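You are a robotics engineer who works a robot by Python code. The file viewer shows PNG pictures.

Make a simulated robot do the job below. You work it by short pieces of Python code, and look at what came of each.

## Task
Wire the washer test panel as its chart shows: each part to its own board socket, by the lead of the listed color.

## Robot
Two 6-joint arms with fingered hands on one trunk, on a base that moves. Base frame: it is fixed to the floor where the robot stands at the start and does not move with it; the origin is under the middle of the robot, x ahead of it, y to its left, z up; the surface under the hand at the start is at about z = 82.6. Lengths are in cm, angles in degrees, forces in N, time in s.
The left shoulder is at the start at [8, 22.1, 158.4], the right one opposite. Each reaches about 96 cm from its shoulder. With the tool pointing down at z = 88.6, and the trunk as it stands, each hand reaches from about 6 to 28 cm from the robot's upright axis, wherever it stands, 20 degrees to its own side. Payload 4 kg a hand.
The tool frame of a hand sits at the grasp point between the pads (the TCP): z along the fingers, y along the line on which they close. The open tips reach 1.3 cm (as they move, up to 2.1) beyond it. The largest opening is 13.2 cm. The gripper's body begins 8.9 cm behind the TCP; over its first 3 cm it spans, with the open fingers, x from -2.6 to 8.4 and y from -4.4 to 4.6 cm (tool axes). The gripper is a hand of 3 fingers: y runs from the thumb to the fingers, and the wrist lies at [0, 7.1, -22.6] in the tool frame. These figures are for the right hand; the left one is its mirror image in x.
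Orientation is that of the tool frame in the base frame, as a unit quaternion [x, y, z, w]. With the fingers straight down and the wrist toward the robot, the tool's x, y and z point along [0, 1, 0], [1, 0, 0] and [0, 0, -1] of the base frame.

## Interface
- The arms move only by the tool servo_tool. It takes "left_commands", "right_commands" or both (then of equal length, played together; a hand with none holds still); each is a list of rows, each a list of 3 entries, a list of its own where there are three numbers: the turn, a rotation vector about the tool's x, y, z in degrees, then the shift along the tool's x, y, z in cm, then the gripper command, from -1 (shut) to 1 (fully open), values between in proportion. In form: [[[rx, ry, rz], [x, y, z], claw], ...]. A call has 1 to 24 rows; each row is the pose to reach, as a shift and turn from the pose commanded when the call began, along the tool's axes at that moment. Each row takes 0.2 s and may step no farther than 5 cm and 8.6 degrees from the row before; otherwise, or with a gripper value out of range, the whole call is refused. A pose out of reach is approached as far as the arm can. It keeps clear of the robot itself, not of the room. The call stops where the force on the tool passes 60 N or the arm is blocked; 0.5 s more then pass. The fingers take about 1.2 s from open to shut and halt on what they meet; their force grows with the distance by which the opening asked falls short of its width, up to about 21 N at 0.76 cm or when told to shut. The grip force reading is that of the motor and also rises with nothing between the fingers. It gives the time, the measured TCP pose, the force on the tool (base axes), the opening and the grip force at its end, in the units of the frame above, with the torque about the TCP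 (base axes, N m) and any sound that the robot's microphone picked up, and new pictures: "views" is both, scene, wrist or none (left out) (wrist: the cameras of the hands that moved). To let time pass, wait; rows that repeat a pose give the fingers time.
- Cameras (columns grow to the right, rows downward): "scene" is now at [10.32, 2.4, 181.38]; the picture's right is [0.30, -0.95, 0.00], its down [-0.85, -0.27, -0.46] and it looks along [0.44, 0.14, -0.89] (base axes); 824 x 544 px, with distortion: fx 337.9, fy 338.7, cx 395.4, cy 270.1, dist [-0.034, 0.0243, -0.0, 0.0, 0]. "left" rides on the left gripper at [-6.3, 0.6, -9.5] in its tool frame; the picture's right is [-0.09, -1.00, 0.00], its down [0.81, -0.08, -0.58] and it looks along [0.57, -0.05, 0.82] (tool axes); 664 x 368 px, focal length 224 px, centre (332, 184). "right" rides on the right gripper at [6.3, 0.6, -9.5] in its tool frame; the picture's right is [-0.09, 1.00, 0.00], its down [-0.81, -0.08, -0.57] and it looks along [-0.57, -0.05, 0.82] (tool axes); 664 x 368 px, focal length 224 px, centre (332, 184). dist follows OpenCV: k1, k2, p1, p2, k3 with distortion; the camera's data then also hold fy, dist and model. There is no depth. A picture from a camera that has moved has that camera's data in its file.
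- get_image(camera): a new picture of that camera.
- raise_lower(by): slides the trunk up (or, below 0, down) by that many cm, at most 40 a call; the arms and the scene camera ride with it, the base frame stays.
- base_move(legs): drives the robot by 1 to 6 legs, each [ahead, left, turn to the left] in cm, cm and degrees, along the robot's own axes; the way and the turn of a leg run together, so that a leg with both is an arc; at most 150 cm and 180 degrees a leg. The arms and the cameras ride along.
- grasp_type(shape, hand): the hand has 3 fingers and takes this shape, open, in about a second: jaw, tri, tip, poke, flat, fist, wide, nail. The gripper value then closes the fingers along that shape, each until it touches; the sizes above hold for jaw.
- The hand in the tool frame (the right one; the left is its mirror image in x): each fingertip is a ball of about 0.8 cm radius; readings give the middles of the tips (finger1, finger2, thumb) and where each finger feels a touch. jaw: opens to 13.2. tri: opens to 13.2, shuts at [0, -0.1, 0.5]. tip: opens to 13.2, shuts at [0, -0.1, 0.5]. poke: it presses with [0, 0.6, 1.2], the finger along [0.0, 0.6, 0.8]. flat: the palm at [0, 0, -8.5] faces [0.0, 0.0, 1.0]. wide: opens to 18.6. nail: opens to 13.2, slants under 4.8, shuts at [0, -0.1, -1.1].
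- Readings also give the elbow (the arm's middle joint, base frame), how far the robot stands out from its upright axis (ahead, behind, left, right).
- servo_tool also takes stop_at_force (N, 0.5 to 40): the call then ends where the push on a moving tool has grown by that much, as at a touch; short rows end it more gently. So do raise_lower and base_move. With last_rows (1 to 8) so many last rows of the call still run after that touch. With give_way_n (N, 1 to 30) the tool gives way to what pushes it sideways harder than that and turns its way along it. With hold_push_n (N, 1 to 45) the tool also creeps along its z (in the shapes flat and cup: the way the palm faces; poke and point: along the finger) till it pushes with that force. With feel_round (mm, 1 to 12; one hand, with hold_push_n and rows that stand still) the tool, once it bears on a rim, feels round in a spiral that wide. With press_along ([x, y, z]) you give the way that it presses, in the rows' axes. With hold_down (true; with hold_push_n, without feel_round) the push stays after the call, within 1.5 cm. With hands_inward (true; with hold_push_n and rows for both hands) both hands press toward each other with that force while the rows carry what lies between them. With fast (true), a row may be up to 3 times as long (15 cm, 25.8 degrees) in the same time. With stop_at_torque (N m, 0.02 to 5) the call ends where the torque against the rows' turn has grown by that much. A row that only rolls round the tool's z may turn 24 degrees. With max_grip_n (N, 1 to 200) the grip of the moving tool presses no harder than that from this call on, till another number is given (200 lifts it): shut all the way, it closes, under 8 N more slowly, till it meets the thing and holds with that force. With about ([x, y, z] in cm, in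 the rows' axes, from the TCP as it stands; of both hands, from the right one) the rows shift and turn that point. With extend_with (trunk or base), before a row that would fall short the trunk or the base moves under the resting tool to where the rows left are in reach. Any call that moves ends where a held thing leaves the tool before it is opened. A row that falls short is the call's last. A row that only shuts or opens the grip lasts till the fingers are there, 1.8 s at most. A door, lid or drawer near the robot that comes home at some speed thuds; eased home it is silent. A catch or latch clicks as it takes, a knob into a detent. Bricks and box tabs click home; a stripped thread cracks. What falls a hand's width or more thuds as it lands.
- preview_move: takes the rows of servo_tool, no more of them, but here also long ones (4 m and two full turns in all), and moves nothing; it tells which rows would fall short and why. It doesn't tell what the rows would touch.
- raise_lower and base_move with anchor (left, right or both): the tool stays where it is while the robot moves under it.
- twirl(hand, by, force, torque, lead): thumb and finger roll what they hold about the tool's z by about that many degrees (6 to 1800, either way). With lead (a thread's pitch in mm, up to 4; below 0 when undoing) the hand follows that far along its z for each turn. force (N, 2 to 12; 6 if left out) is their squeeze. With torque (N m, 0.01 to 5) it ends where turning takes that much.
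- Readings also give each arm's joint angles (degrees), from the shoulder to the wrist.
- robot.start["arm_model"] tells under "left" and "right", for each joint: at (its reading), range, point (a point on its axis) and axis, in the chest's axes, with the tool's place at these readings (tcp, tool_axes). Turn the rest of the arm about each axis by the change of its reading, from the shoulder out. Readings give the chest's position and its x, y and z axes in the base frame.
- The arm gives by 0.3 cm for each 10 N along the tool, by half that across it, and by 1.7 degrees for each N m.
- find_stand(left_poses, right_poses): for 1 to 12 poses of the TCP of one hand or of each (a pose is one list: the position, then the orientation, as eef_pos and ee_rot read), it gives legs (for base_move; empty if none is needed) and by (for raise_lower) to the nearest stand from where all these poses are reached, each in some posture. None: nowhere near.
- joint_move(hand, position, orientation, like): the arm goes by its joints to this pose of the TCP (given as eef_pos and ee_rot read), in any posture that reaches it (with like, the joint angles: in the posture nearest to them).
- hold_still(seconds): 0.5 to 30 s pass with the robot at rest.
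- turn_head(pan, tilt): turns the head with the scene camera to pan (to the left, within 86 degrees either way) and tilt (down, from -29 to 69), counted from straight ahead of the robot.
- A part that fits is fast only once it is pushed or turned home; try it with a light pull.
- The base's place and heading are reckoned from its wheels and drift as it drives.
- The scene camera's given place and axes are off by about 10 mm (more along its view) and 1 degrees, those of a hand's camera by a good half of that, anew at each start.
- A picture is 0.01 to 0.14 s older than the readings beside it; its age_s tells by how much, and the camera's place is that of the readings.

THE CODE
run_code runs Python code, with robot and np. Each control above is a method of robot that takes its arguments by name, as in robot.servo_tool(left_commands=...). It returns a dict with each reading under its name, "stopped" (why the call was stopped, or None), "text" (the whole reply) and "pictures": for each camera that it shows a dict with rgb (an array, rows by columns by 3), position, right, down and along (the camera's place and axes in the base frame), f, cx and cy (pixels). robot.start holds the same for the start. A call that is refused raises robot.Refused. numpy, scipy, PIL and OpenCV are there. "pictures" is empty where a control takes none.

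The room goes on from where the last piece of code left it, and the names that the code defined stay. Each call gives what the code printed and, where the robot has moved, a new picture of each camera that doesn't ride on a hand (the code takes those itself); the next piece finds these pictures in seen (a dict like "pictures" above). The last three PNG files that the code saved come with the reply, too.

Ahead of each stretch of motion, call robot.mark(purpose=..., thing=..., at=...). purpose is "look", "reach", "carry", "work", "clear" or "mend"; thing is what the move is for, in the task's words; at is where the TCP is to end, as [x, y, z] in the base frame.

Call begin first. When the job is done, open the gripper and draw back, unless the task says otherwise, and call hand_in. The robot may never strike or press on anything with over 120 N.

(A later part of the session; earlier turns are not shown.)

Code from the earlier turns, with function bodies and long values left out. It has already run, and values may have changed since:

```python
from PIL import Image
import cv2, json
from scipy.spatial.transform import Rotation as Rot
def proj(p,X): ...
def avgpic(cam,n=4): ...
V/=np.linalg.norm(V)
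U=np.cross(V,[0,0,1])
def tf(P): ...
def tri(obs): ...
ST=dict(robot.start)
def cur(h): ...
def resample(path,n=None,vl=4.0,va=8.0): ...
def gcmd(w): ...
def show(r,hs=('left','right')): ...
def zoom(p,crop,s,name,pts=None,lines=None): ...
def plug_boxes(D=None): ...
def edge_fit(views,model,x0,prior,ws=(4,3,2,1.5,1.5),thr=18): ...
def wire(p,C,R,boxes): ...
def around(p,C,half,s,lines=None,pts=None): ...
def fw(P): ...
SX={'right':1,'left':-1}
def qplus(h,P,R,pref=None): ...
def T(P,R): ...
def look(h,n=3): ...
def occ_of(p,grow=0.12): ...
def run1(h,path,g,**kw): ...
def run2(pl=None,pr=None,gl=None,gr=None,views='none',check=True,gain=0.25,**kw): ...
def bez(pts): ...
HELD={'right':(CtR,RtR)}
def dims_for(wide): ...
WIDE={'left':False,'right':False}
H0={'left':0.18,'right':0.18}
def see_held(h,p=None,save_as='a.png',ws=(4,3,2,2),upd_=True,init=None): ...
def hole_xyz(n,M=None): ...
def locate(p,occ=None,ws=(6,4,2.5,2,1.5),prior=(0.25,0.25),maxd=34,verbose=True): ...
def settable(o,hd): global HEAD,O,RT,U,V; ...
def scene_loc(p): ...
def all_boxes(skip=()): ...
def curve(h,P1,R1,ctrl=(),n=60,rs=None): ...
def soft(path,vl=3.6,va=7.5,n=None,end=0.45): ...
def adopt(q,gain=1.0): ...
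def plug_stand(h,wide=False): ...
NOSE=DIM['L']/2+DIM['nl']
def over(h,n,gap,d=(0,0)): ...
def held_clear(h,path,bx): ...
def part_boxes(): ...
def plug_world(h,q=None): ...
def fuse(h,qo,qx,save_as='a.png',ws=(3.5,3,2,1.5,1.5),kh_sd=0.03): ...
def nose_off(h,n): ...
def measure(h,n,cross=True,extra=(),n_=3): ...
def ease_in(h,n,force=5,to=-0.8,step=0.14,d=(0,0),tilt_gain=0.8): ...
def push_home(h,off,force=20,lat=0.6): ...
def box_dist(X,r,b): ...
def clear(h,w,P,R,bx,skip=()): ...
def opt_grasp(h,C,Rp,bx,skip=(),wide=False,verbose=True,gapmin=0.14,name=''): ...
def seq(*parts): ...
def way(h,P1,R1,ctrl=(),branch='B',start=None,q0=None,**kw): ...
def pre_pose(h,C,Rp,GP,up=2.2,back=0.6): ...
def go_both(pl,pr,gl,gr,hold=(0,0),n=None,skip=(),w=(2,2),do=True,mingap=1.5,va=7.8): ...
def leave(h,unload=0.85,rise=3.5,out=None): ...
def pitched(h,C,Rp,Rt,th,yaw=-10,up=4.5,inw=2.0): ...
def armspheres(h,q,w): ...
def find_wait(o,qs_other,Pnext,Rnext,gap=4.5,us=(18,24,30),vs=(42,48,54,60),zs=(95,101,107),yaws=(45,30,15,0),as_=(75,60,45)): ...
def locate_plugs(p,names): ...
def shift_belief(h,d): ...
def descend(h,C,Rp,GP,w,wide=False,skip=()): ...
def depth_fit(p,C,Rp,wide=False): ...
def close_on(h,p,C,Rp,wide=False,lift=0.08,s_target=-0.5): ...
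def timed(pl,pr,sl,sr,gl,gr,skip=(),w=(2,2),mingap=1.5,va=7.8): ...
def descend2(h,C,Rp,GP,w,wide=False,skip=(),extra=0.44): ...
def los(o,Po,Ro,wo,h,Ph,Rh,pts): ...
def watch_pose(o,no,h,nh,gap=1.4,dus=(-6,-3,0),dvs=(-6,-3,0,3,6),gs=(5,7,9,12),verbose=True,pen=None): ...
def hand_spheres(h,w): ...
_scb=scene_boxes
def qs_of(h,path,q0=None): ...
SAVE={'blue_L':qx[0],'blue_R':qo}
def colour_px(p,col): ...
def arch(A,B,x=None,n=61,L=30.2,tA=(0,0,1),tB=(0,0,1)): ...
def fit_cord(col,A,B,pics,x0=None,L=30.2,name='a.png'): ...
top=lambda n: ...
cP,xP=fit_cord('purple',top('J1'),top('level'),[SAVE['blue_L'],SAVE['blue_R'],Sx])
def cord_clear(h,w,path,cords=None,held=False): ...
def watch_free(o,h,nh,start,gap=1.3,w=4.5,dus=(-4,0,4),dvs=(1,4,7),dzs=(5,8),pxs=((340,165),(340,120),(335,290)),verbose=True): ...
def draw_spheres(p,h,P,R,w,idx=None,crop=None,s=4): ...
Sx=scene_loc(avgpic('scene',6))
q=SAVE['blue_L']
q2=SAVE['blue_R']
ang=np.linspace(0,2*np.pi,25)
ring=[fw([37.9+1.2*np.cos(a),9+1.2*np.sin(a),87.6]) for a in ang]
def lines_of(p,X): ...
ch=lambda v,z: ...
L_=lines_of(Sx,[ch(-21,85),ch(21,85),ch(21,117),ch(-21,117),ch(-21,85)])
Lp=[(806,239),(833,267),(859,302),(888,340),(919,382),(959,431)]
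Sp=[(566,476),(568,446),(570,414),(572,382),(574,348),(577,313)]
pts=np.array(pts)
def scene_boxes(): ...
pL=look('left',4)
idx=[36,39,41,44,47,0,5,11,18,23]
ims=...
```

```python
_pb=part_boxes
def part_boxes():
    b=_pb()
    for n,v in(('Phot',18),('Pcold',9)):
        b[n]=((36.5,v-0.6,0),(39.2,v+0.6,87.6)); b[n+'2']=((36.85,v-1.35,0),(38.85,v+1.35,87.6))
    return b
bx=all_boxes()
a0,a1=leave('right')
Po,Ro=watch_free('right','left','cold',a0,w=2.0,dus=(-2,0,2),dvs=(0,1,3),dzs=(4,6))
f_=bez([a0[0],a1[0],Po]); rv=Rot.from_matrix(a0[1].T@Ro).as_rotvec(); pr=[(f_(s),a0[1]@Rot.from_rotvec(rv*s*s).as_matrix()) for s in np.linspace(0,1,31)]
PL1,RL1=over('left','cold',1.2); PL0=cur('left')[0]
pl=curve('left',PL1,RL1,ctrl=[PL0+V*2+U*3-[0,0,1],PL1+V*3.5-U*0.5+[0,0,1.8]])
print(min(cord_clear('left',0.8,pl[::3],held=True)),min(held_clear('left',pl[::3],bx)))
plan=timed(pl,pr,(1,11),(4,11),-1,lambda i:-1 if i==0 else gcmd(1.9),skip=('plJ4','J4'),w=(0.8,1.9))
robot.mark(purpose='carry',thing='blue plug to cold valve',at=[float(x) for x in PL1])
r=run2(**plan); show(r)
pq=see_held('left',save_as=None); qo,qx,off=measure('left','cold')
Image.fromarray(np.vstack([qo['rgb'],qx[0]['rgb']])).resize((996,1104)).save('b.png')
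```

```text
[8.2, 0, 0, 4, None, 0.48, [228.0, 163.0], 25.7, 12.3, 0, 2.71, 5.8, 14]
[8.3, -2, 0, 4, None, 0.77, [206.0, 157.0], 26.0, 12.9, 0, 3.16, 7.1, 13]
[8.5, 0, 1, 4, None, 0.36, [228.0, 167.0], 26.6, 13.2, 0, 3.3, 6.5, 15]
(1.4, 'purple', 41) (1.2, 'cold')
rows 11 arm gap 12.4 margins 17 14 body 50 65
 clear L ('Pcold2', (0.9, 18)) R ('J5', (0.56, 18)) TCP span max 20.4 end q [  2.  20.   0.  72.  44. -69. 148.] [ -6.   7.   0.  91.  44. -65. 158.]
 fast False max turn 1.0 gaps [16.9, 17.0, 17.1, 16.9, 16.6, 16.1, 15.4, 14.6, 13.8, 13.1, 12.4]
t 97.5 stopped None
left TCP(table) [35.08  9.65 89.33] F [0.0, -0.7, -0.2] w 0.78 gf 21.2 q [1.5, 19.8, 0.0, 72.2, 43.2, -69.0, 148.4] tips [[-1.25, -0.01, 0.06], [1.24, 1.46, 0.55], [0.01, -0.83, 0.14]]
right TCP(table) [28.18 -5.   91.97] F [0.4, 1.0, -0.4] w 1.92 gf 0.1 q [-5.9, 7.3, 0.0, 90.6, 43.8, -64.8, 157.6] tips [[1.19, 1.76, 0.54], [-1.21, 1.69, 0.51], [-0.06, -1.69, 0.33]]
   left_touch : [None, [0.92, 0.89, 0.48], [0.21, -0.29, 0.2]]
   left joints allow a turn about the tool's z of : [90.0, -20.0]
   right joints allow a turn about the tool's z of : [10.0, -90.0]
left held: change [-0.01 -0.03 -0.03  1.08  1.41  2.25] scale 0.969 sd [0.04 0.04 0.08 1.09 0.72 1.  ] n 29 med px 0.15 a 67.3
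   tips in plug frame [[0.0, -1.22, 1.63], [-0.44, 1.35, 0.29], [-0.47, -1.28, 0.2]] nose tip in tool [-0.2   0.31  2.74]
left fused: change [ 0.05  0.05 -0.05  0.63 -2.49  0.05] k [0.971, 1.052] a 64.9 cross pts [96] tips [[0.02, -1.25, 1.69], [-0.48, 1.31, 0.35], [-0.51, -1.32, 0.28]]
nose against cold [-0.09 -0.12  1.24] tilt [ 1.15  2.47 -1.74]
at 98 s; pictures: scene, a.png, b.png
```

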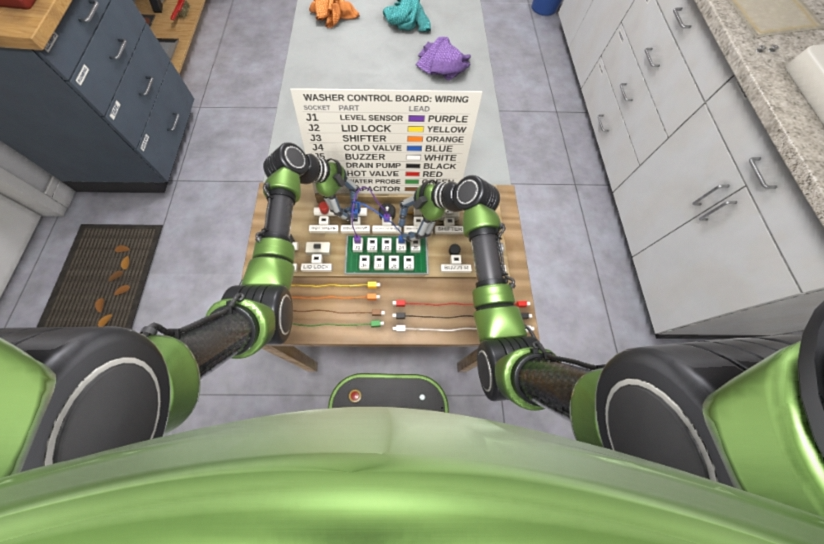

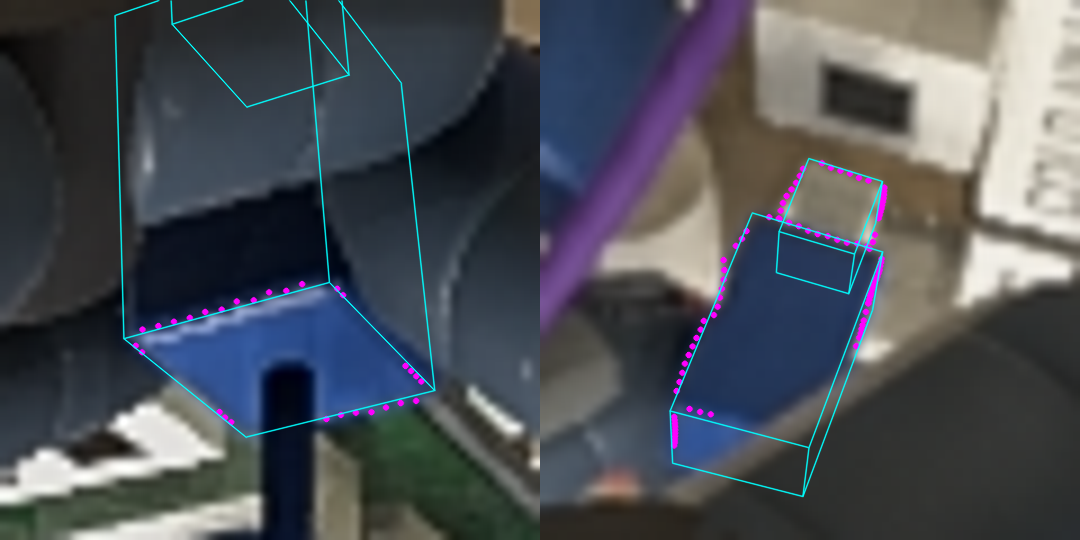

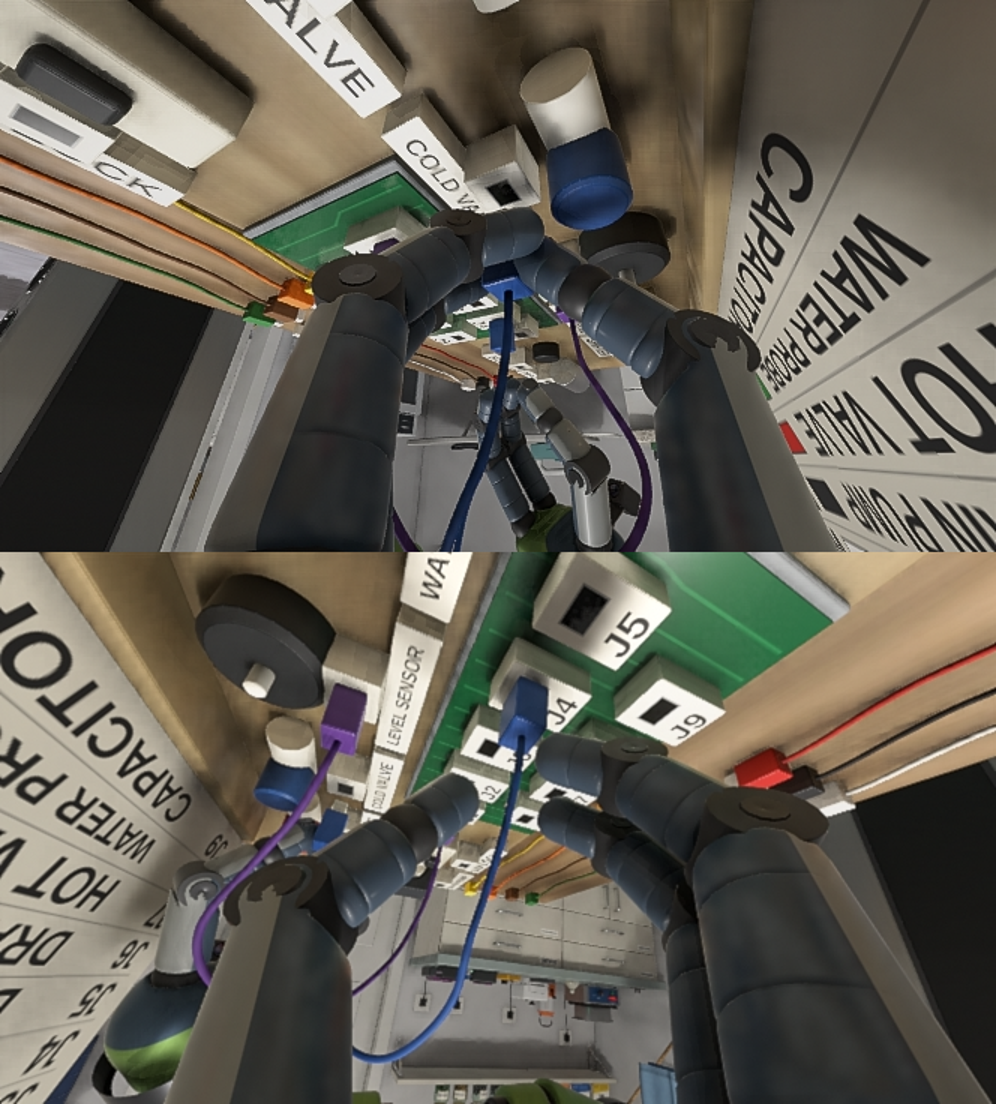

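```python
def ease_in(h,n,force=5,to=-0.8,step=0.14,d=(0,0),tilt_gain=0.8,lean=0):
    P,R=cur(h); C,Rw=plug_world(h); tip=C+Rw[:,0]*NOSE; g0=(tf(tip)-hole_xyz(n))[2]
    rv=Rot.from_matrix(plug_stand(h,WIDE[h])@Rw.T).as_rotvec()*tilt_gain-V*np.radians(lean); R1_=Rot.from_rotvec(rv).as_matrix()@R; tl=R.T@(tip-P)
    at=lambda g:(fw(hole_xyz(n)+[d[0],d[1],g])-R1_@tl,R1_)
    g=min(g0,0.35); path=resample([(P,R),at(g)],max(2,int(np.ceil((g0-g)/0.4)),int(np.ceil(np.degrees(np.linalg.norm(rv))/3))))
    while g>to+1e-6: g=max(to,g-step); path.append(at(g))
    r=run1(h,path,-1,stop_at_force=force); print('rows',len(path),'|',(r['stopped'] or '')[:22],'F',r[h+'_contact_force'],'heard',r.get('heard'),'touch',r.get(h+'_touch')); return r
robot.mark(purpose='work',thing='blue plug into cold valve socket',at=[float(x) for x in over('left','cold',-0.9)[0]])
r=ease_in('left','cold',lean=3)
qo,qx,off=measure('left','cold')
Image.fromarray(np.hstack([around(qo,fw([36,9,87.5]),50,6),around(qx[0],fw([36,9,87.5]),30,10)])).save('b.png')
print(clear('left',0.8,*T(*cur('left')),bx)[:3])
```

```text
rows 12 | stopped in row 10 (lef F [-1.1, -1.0, -0.7] heard None touch [None, [0.87, 1.02, 0.4], [0.2, -0.34, 0.16]]
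left fused: change [-0.04 -0.02  0.03  1.22  0.88  0.6 ] k [0.973, 1.055] a 65.8 cross pts [121] tips [[0.02, -1.2, 1.69], [-0.43, 1.34, 0.28], [-0.5, -1.29, 0.28]]
nose against cold [ 0.    0.06 -0.19] tilt [-0.81 -1.93 -1.77]
[('Pcold', (0.09, 37)), ('Pcold2', (0.36, 38)), ('cold', (1.18, 18))]
at 100 s; pictures: scene, a.png, b.png
```

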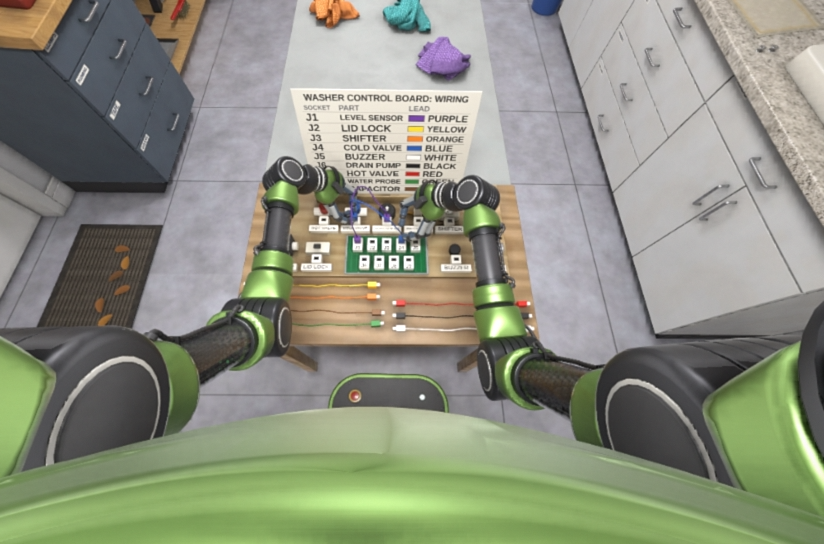

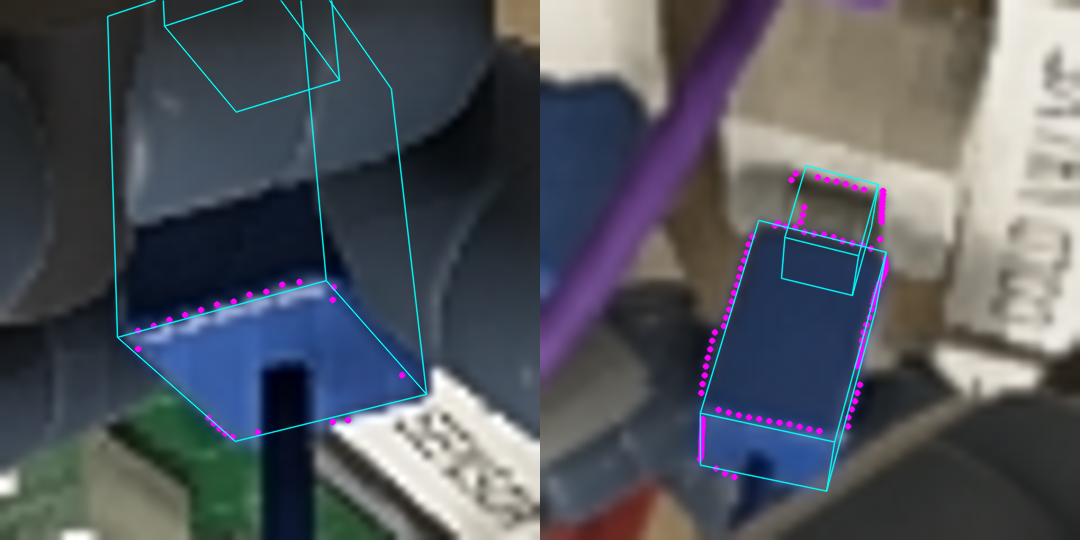

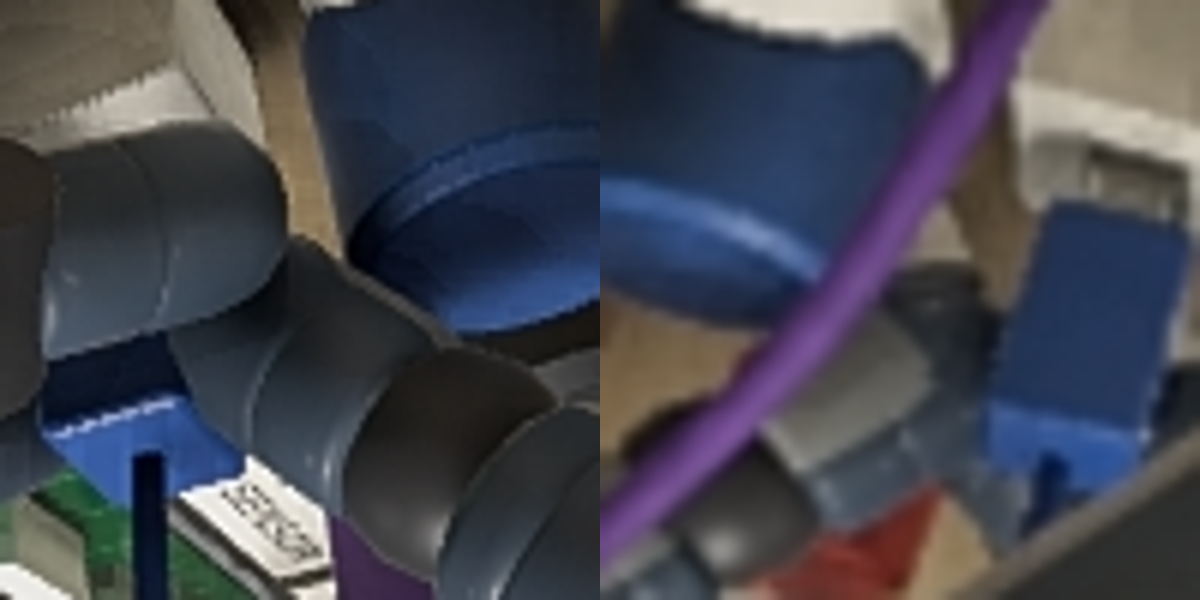

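```python
def slide_up(h,up=0.75,w=1.1):
    P,R=cur(h); C,Rw=plug_world(h); tips=np.array(ST[h+'_fingertips']); lo=int(np.argmin(tips[:2,0]*SX[h]))
    mid=(tips[lo]+tips[2])/2; mid2=np.array([-0.605*SX[h],-0.07,0.47]); sh=R@(mid-mid2); sh[2]=0
    print('shift',RT.T@sh)
    z=np.array([0,0,1.]); rows=[(P+sh*0.6,R),(P+sh,R),(P+sh+z*0.1,R),(P+sh+z*up*0.6,R),(P+sh+z*up,R)]
    r=run1(h,rows,gcmd(w),gain=0.0); print('F',r[h+'_contact_force'],'w',r[h+'_gripper_width'],'tips',r[h+'_fingertips'],'touch',r.get(h+'_touch'))
    P2,R2=cur(h); HELD[h]=(R2.T@(C-P2),R2.T@Rw); return C,Rw
C_,Rw_=slide_up('left')
qo=adopt(locate(look('left'),verbose=False)); q2=adopt(locate(look('right'),verbose=False))
Image.fromarray(np.hstack([around(qo,C_,40,8,wire(qo,C_,Rw_,plug_boxes())),around(q2,C_,32,10,wire(q2,C_,Rw_,plug_boxes()))])).save('b.png')
P,R=cur('left'); print(((P+qo['tips']@R.T-C_)@Rw_).round(2))
```

```text
shift [-0.32  0.23  0.  ]
F [-0.2, 0.4, -0.7] w 1.18 tips [[-1.2, 0.13, 0.14], [1.19, 1.59, 0.51], [-0.02, -0.96, 0.2]] touch [None, [0.91, 1.01, 0.36], [0.05, -0.25, 0.28]]
[[-0.63 -0.57  1.88]
 [-1.15  1.9   0.6 ]
 [-1.15 -0.94  0.41]]
at 102 s; pictures: scene, b.png
```

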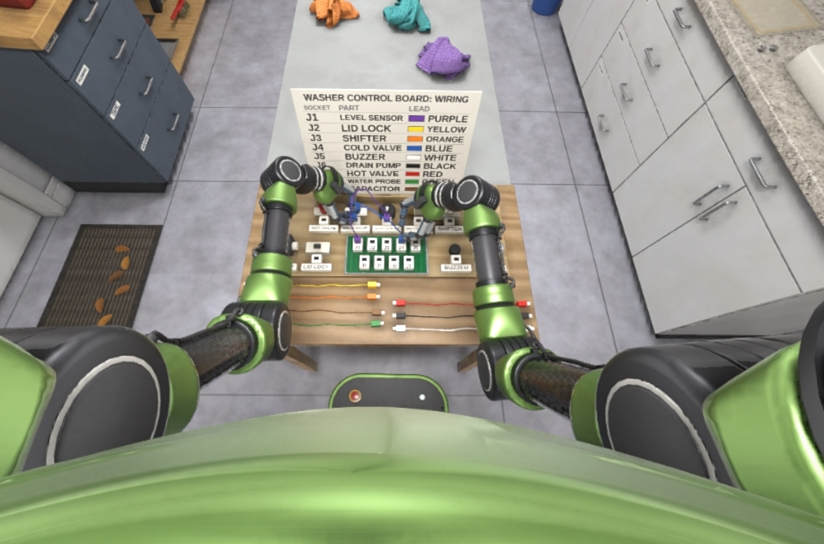

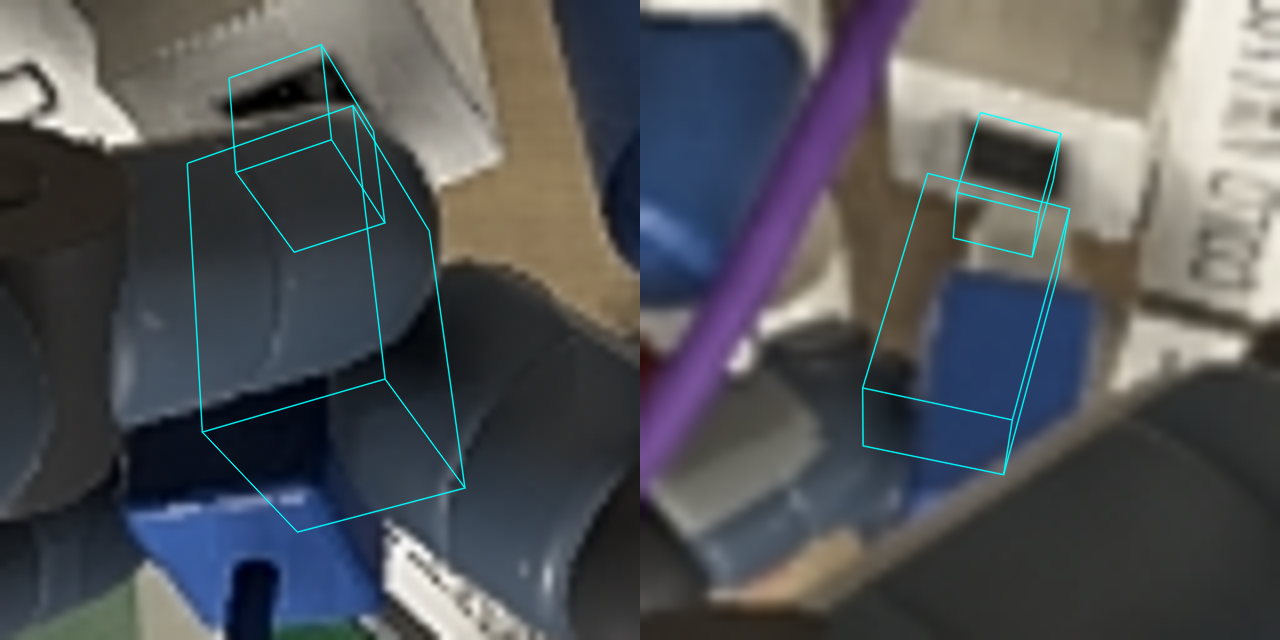

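```python
print(ST['left_gripper_force'])
Ct,Rt=HELD['left']; P,R=cur('left'); HELD['left']=(Ct+R.T@(RT@np.array([-0.4,0.23,0.72])),Rt)
pq=see_held('left',save_as=None,ws=(6,4,3,2,2)); qo,qx,off=measure('left','cold')
Sx=scene_loc(avgpic('scene',3))
C,Rw=plug_world('left'); cB,xB=fit_cord('blue',top('J4'),tf(C-Rw[:,0]*1.15),[qo,qx[0],Sx],name='b.png'); print(cB[::5].round(1))
cP,xP=fit_cord('purple',top('J1'),top('level'),[qo,qx[0],Sx],x0=xP,name='c.png'); print(cP[::5].round(1))
d=np.linalg.norm(cB[:,None]-cP[None],axis=2); i,j=np.unravel_index(d.argmin(),d.shape); print(d.min(),cB[i],cP[j])
```

```text
0.0
left held: change [-0.16 -0.1   0.02  4.19  8.29 -4.07] scale 0.966 sd [0.05 0.04 0.09 1.05 0.79 1.15] n 30 med px 0.16 a 73.9
   tips in plug frame [[0.03, -0.88, 1.76], [-0.46, 1.44, 0.23], [-0.24, -1.39, 0.26]] nose tip in tool [0.   0.08 2.7 ]
left fused: change [ 0.11  0.02 -0.12  0.01 -1.96 -1.58] k [0.972, 1.037] a 71.8 cross pts [82] tips [[0.01, -0.9, 1.88], [-0.59, 1.41, 0.36], [-0.3, -1.42, 0.39]]
nose against cold [-0.3  -0.08  0.59] tilt [-7.17 -7.67 -5.93]
[[27.5 -4.  87.8]
 [27.4 -3.  90.1]
 [27.3 -1.3 92.1]
 [27.4  0.1 94.1]
 [27.6  1.5 96.1]
 [28.   3.1 97.9]
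 [28.8  5.  99.3]
 [29.9  7.1 99.8]
 [31.2  8.8 98.9]
 [32.4  9.6 96.8]
 [33.2  9.4 94.5]
 [33.6  9.3 91.9]
 [33.7  9.3 89.3]]
[[27.5  8.  87.8]
 [27.5  8.4 90.3]
 [27.7  8.8 92.8]
 [28.4  9.  95.2]
 [29.8  9.  97.3]
 [31.9  8.6 98.7]
 [34.2  7.8 98.9]
 [36.   6.4 97.9]
 [36.8  4.8 96.2]
 [36.4  3.3 94.3]
 [35.4  2.  92.3]
 [34.6  0.7 90.2]
 [34.4  0.  87.8]]
0.35012729726802244 [31.51  9.05 98.55] [31.41  8.72 98.48]
at 102 s; pictures: a.png, b.png, c.png
```

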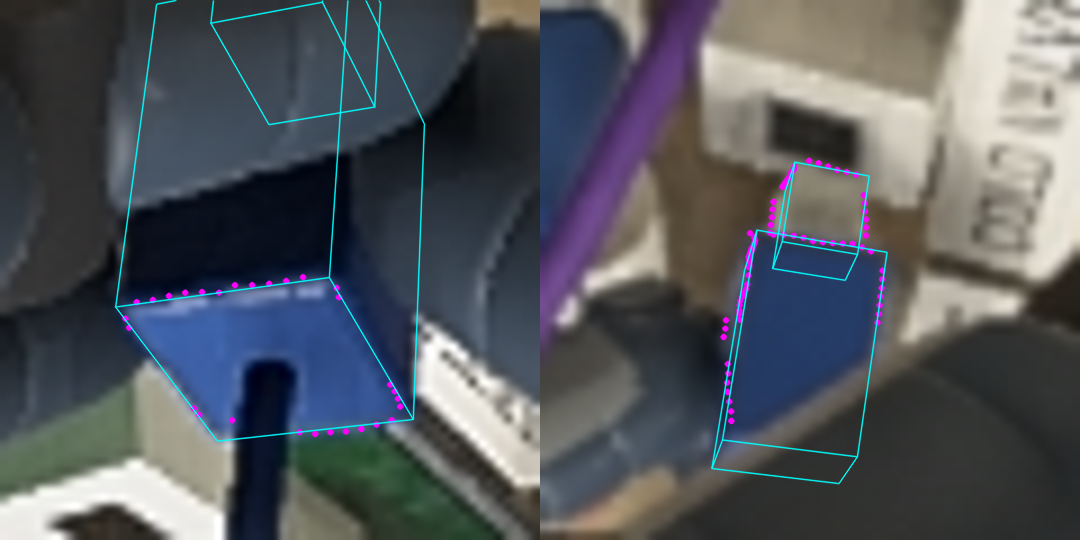

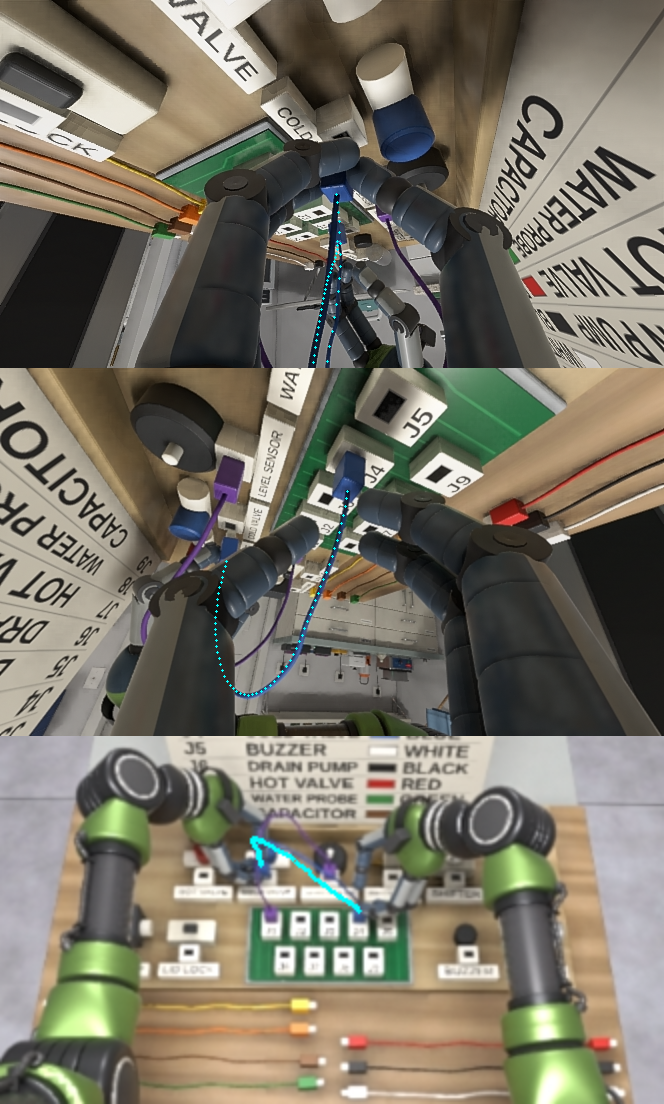

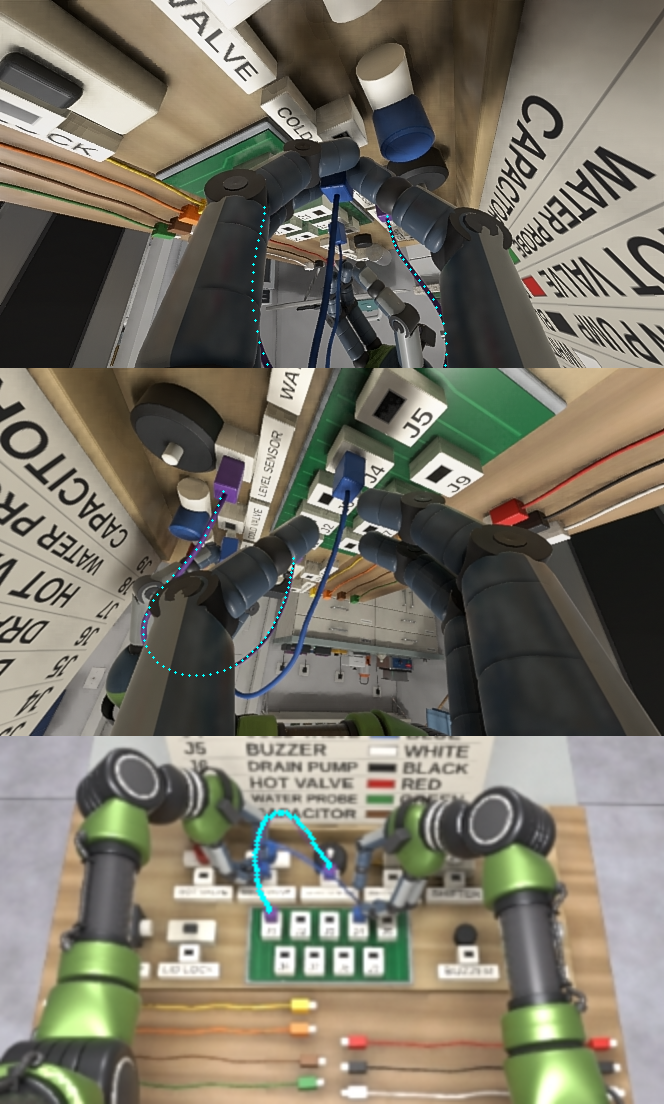

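```python
P,R=cur('left'); sh=RT@np.array([0.3,-0.15,-0.1])
robot.mark(purpose='mend',thing='blue plug into cold valve socket',at=[float(x) for x in over('left','cold',-0.2)[0]])
r=run1('left',[(P+sh*0.5,R),(P+sh,R),(P+sh,R)],-1); print(r['left_gripper_width'],r['left_gripper_force'],r['left_fingertips'])
pq=see_held('left',save_as=None,ws=(6,4,3,2,2)); qo,qx,off=measure('left','cold')
```

```text
0.67 21.5 [[-1.23, -0.26, 0.24], [1.2, 1.42, 0.5], [-0.06, -0.83, 0.1]]
left held: change [-0.57 -0.01  0.32 -4.19 16.63  1.27] scale 0.965 sd [ 0.07  0.05  0.11  3.14 11.99  2.63] n 3 med px 0.21 a 88.8
   tips in plug frame [[0.26, -1.34, 1.44], [-0.0, 1.27, 0.06], [0.1, -1.34, 0.14]] nose tip in tool [ 0.47 -0.05  2.29]
left fused: change [ 0.22  0.13 -0.32 -1.71 15.58 -5.1 ] k [0.964, 1.029] a 104.7 cross pts [66] tips [[-0.29, -1.54, 1.68], [-0.42, 1.1, 0.32], [-0.1, -1.49, 0.38]]
nose against cold [ 0.07 -1.27  1.43] tilt [-39.75  -9.52  -0.85]
at 103 s; pictures: scene, a.png
```

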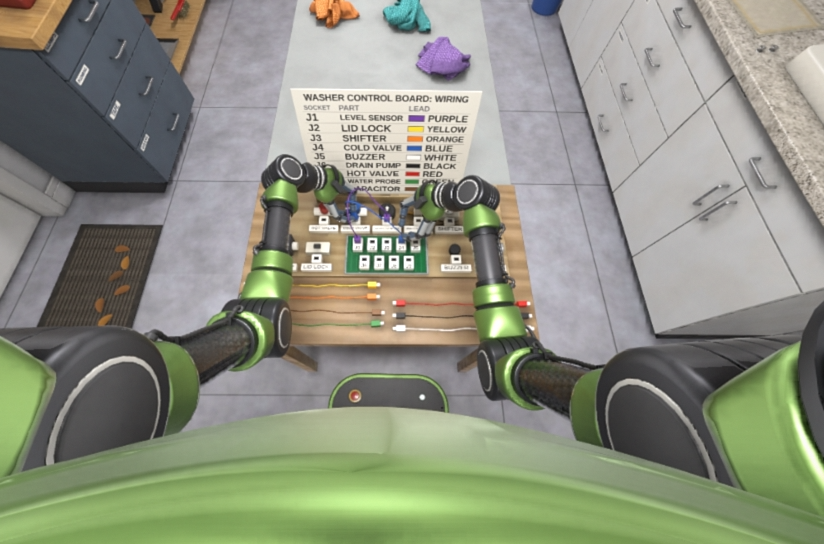

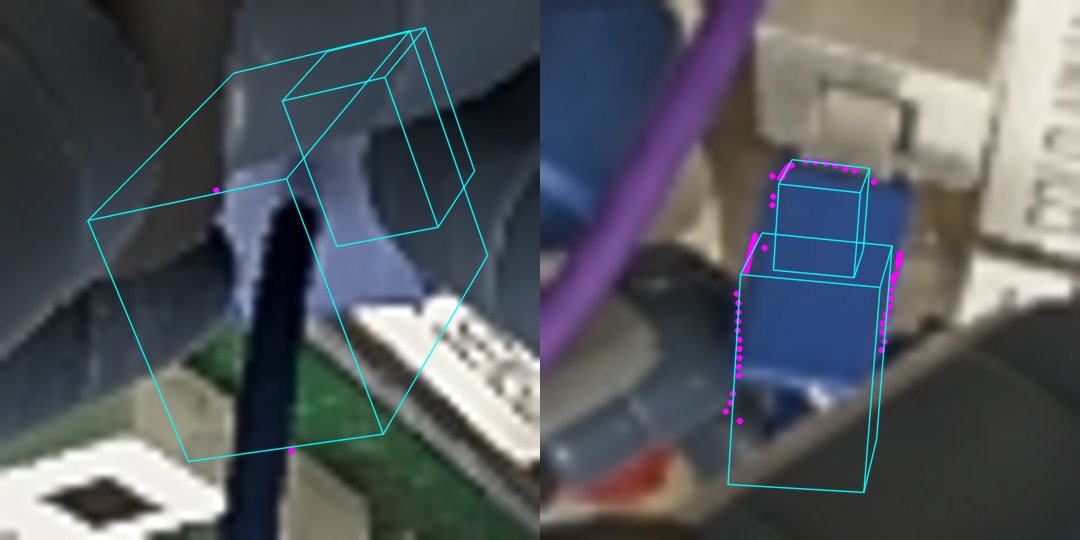

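```python
qo=adopt(locate(look('left',4),verbose=False)); q2=adopt(locate(look('right',4),verbose=False)); P,R=cur('left')
Rs=plug_stand('left'); tip0=fw(hole_xyz('cold'))
def mdl2(x,i=0):
    Rw=RT@Rot.from_rotvec(x[3:6],degrees=True).as_matrix()@RT.T@Rs
    return tip0+RT@np.array(x[:3])-Rw[:,0]*NOSE,Rw,plug_boxes()
x,info=edge_fit([(q2,occ_of(q2,0.1)+occ_of(qo,0.03)),(qo,occ_of(qo,0.05))],mdl2,[0,0,-0.1,-8,-6,-3],np.array([0.3,0.3,0.4,8,8,8]),(5,4,3,2,1.5))
print(x,info['med'],info['n']); C,Rw,bb=mdl2(x)
print(((P+qo['tips']@R.T-C)@Rw).round(2),ST['left_touch'],ST['left_contact_force'])
Image.fromarray(np.vstack([np.hstack([around(qo,C,40,8,wire(qo,C,Rw,bb)),around(q2,C,32,10,wire(q2,C,Rw,bb))]),np.hstack([around(qo,C,40,8),around(q2,C,32,10)])])).save('b.png')
```

```text
[  0.05  -0.43   0.06 -15.66  -4.03  -0.3 ] 0.22007212193379602 92
[[-0.62 -1.47  1.33]
 [-1.04  1.2   0.11]
 [-0.97 -1.41  0.07]] [None, [1.0, 0.85, 0.32], [0.01, -0.3, 0.19]] [-0.5, -0.6, 0.2]
at 103 s; pictures: b.png
```

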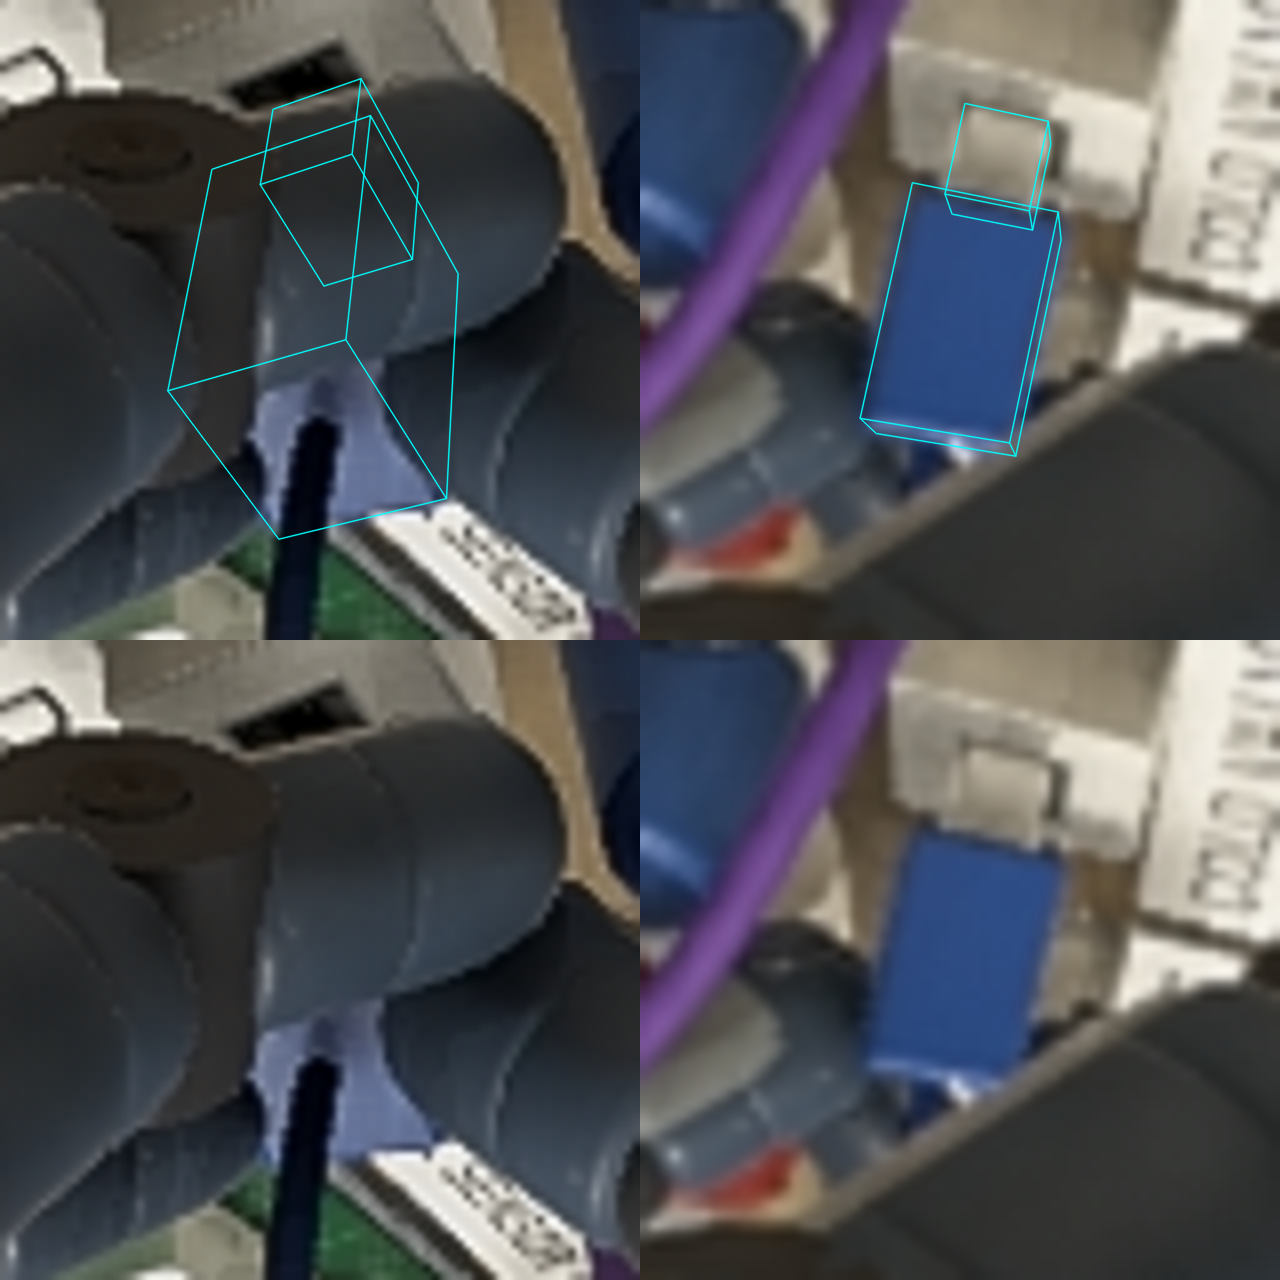

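```python
HELD['left']=(R.T@(C-P),R.T@Rw); H0['left']=0.1
fuse('left',qo,[q2],ws=(2,1.5,1.5),save_as=None); off=nose_off('left','cold')
def stand_over(h,n,gap,lean=0,gain=1.0,d=(0,0)):
    P,R=cur(h); C,Rw=plug_world(h); tl=R.T@(C+Rw[:,0]*NOSE-P)
    rv=Rot.from_matrix(Rot.from_rotvec(-V*np.radians(lean)).as_matrix()@plug_stand(h,WIDE[h])@Rw.T).as_rotvec()*gain; R1_=Rot.from_rotvec(rv).as_matrix()@R
    return fw(hole_xyz(n)+[d[0],d[1],gap])-R1_@tl,R1_
P1,R1=stand_over('left','cold',0.5,3.0); Pe,Re=stand_over('left','cold',-0.92,3.0)
print(qplus('left',P1,R1,'A').round(0),clear('left',0.8,*T(Pe,Re),bx)[:3])
P,R=cur('left'); path=curve('left',P1,R1,ctrl=[P+[0,0,0.7]],rs=lambda s:s**1.5)
r=run1('left',soft(path,n=5),-1,stop_at_force=4); print(r['stopped'],r['left_contact_force'])
qo,qx,off=measure('left','cold')
```

```text
left fused: change [ 0.01 -0.01  0.03 -0.57  0.71  0.12] k [0.967, 1.051] a 81.1 cross pts [114] tips [[-0.65, -1.47, 1.27], [-1.05, 1.21, 0.08], [-0.98, -1.4, 0.01]]
nose against cold [ 0.05 -0.42  0.05] tilt [-16.39  -3.83   0.23]
[ -5.  18.   0.  80.  25. -67. 155.] [('Pcold', (-0.05, 38)), ('Pcold2', (0.16, 38)), ('cold', (1.3, 18))]
None [-0.4, -0.4, -0.4]
left fused: change [ 0.03 -0.02 -0.06  2.46 -0.26  1.76] k [0.962, 1.03] a 81.0 cross pts [103] tips [[-0.78, -1.41, 1.4], [-1.04, 1.27, 0.09], [-1.02, -1.33, 0.02]]
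nose against cold [-0.02 -0.04  0.38] tilt [ 0.53 -1.25 -2.24]
at 104 s; pictures: scene, a.png
```

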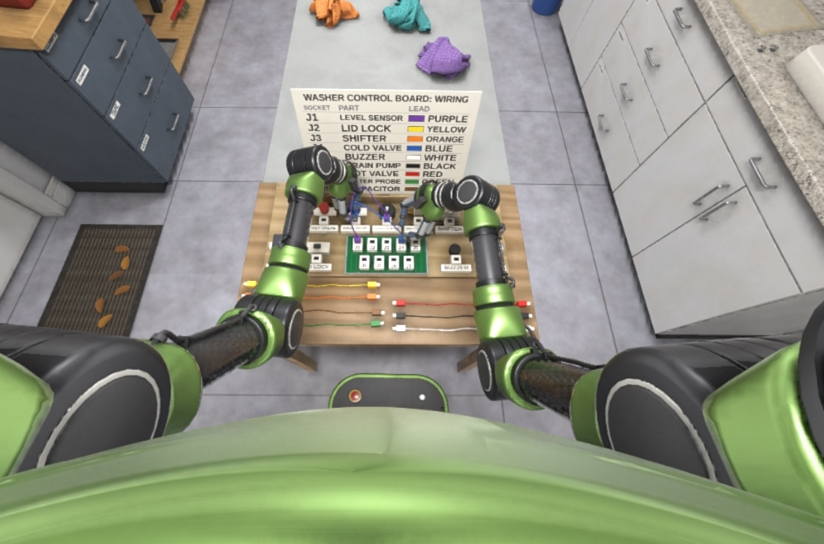

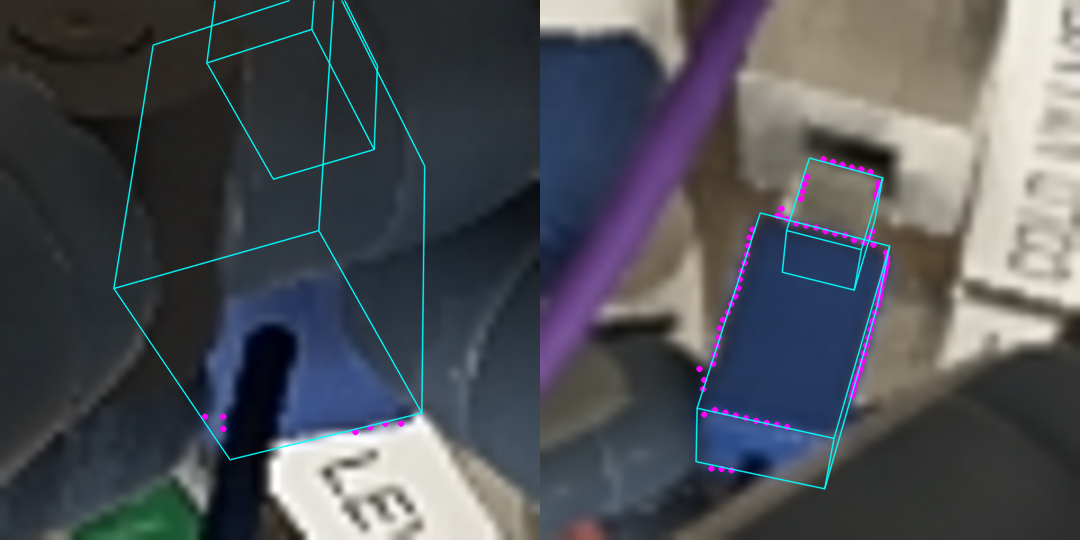

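```python
robot.mark(purpose='work',thing='blue plug into cold valve socket',at=[float(x) for x in over('left','cold',-0.9)[0]])
r=ease_in('left','cold',lean=2.5)
qo,qx,off=measure('left','cold'); print(clear('left',0.8,*T(*cur('left')),bx)[:3])
```

```text
rows 11 | stopped in row 10 (lef F [-0.5, 0.0, 1.6] heard None touch [None, [1.09, 0.88, 0.4], [-0.01, -0.31, 0.22]]
left fused: change [ 0.08 -0.04  0.31  1.24 -8.01  1.82] k [0.963, 1.033] a 73.1 cross pts [102] tips [[-0.74, -1.32, 1.23], [-1.19, 1.39, -0.01], [-1.17, -1.26, -0.1]]
nose against cold [-0.03  0.63 -0.31] tilt [ 8.21 -1.01 -1.6 ]
[('Pcold', (0.53, 36)), ('Pcold2', (0.76, 37)), ('cold', (2.03, 0))]
at 107 s; pictures: scene, a.png
```

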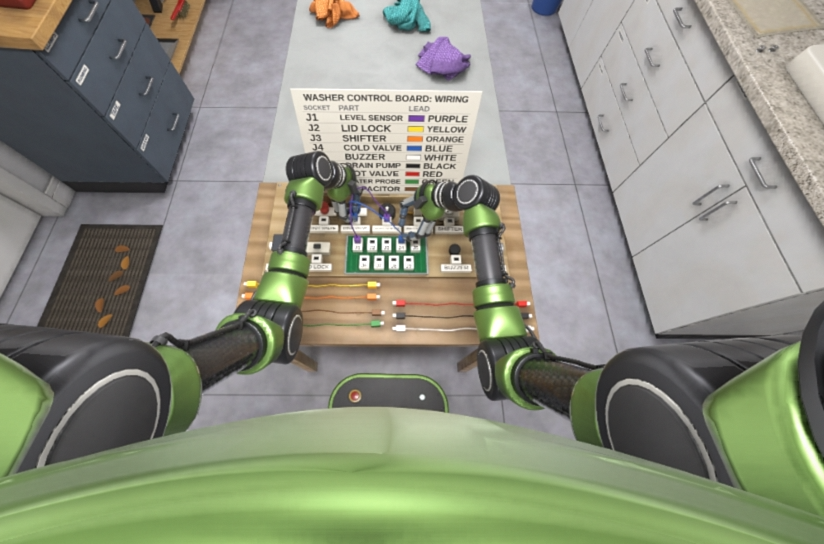

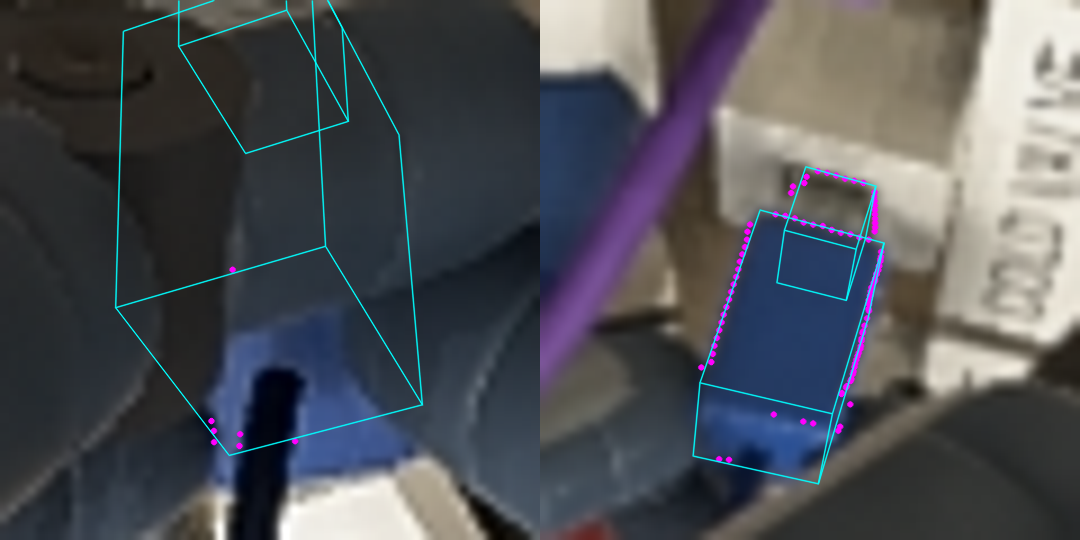

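```python
def fit_at(h,n,qo,q2,x0=(0,0,-0.2,0,0,0),prior=(0.3,0.3,0.4,8,8,8),ws=(4,3,2,1.5),name='b.png',keep=True):
    Rs=plug_stand(h,WIDE[h]); tip0=fw(hole_xyz(n)); P,R=qo['tcp']; D=dims_for(WIDE[h]); bb=plug_boxes(dict(D,T=D['T']*0.97))
    def m(x,i=0):
        Rw=RT@Rot.from_rotvec(x[3:6],degrees=True).as_matrix()@RT.T@Rs
        return tip0+RT@np.array(x[:3])-Rw[:,0]*NOSE,Rw,bb
    x,info=edge_fit([(q2,occ_of(q2,0.1)+occ_of(qo,0.03)),(qo,occ_of(qo,0.05))],m,list(x0),np.array(prior),ws); C,Rw,_=m(x)
    print('nose, tilt',x,'med',round(info['med'],2),info['n'],'tips',((P+qo['tips']@R.T-C)@Rw).round(2).tolist())
    if keep: HELD[h]=(R.T@(C-P),R.T@Rw)
    if name: Image.fromarray(np.vstack([np.hstack([around(qo,C,40,7,wire(qo,C,Rw,bb)),around(q2,C,28,10,wire(q2,C,Rw,bb))]),np.hstack([around(qo,C,40,7),around(q2,C,28,10)])])).save(name)
    return x
x=fit_at('left','cold',qo,qx[0])
print(ST['left_fingertips'],ST['left_gripper_width'])
```

```text
nose, tilt [-0.08  0.09 -0.16  2.8  -0.67 -1.31] med 0.19 89 tips [[-0.68, -1.35, 1.49], [-1.0, 1.38, 0.22], [-0.98, -1.28, 0.12]]
[[-1.24, -0.29, 0.17], [1.18, 1.5, 0.39], [0.03, -0.88, 0.15]] 0.65
at 107 s; pictures: b.png
```

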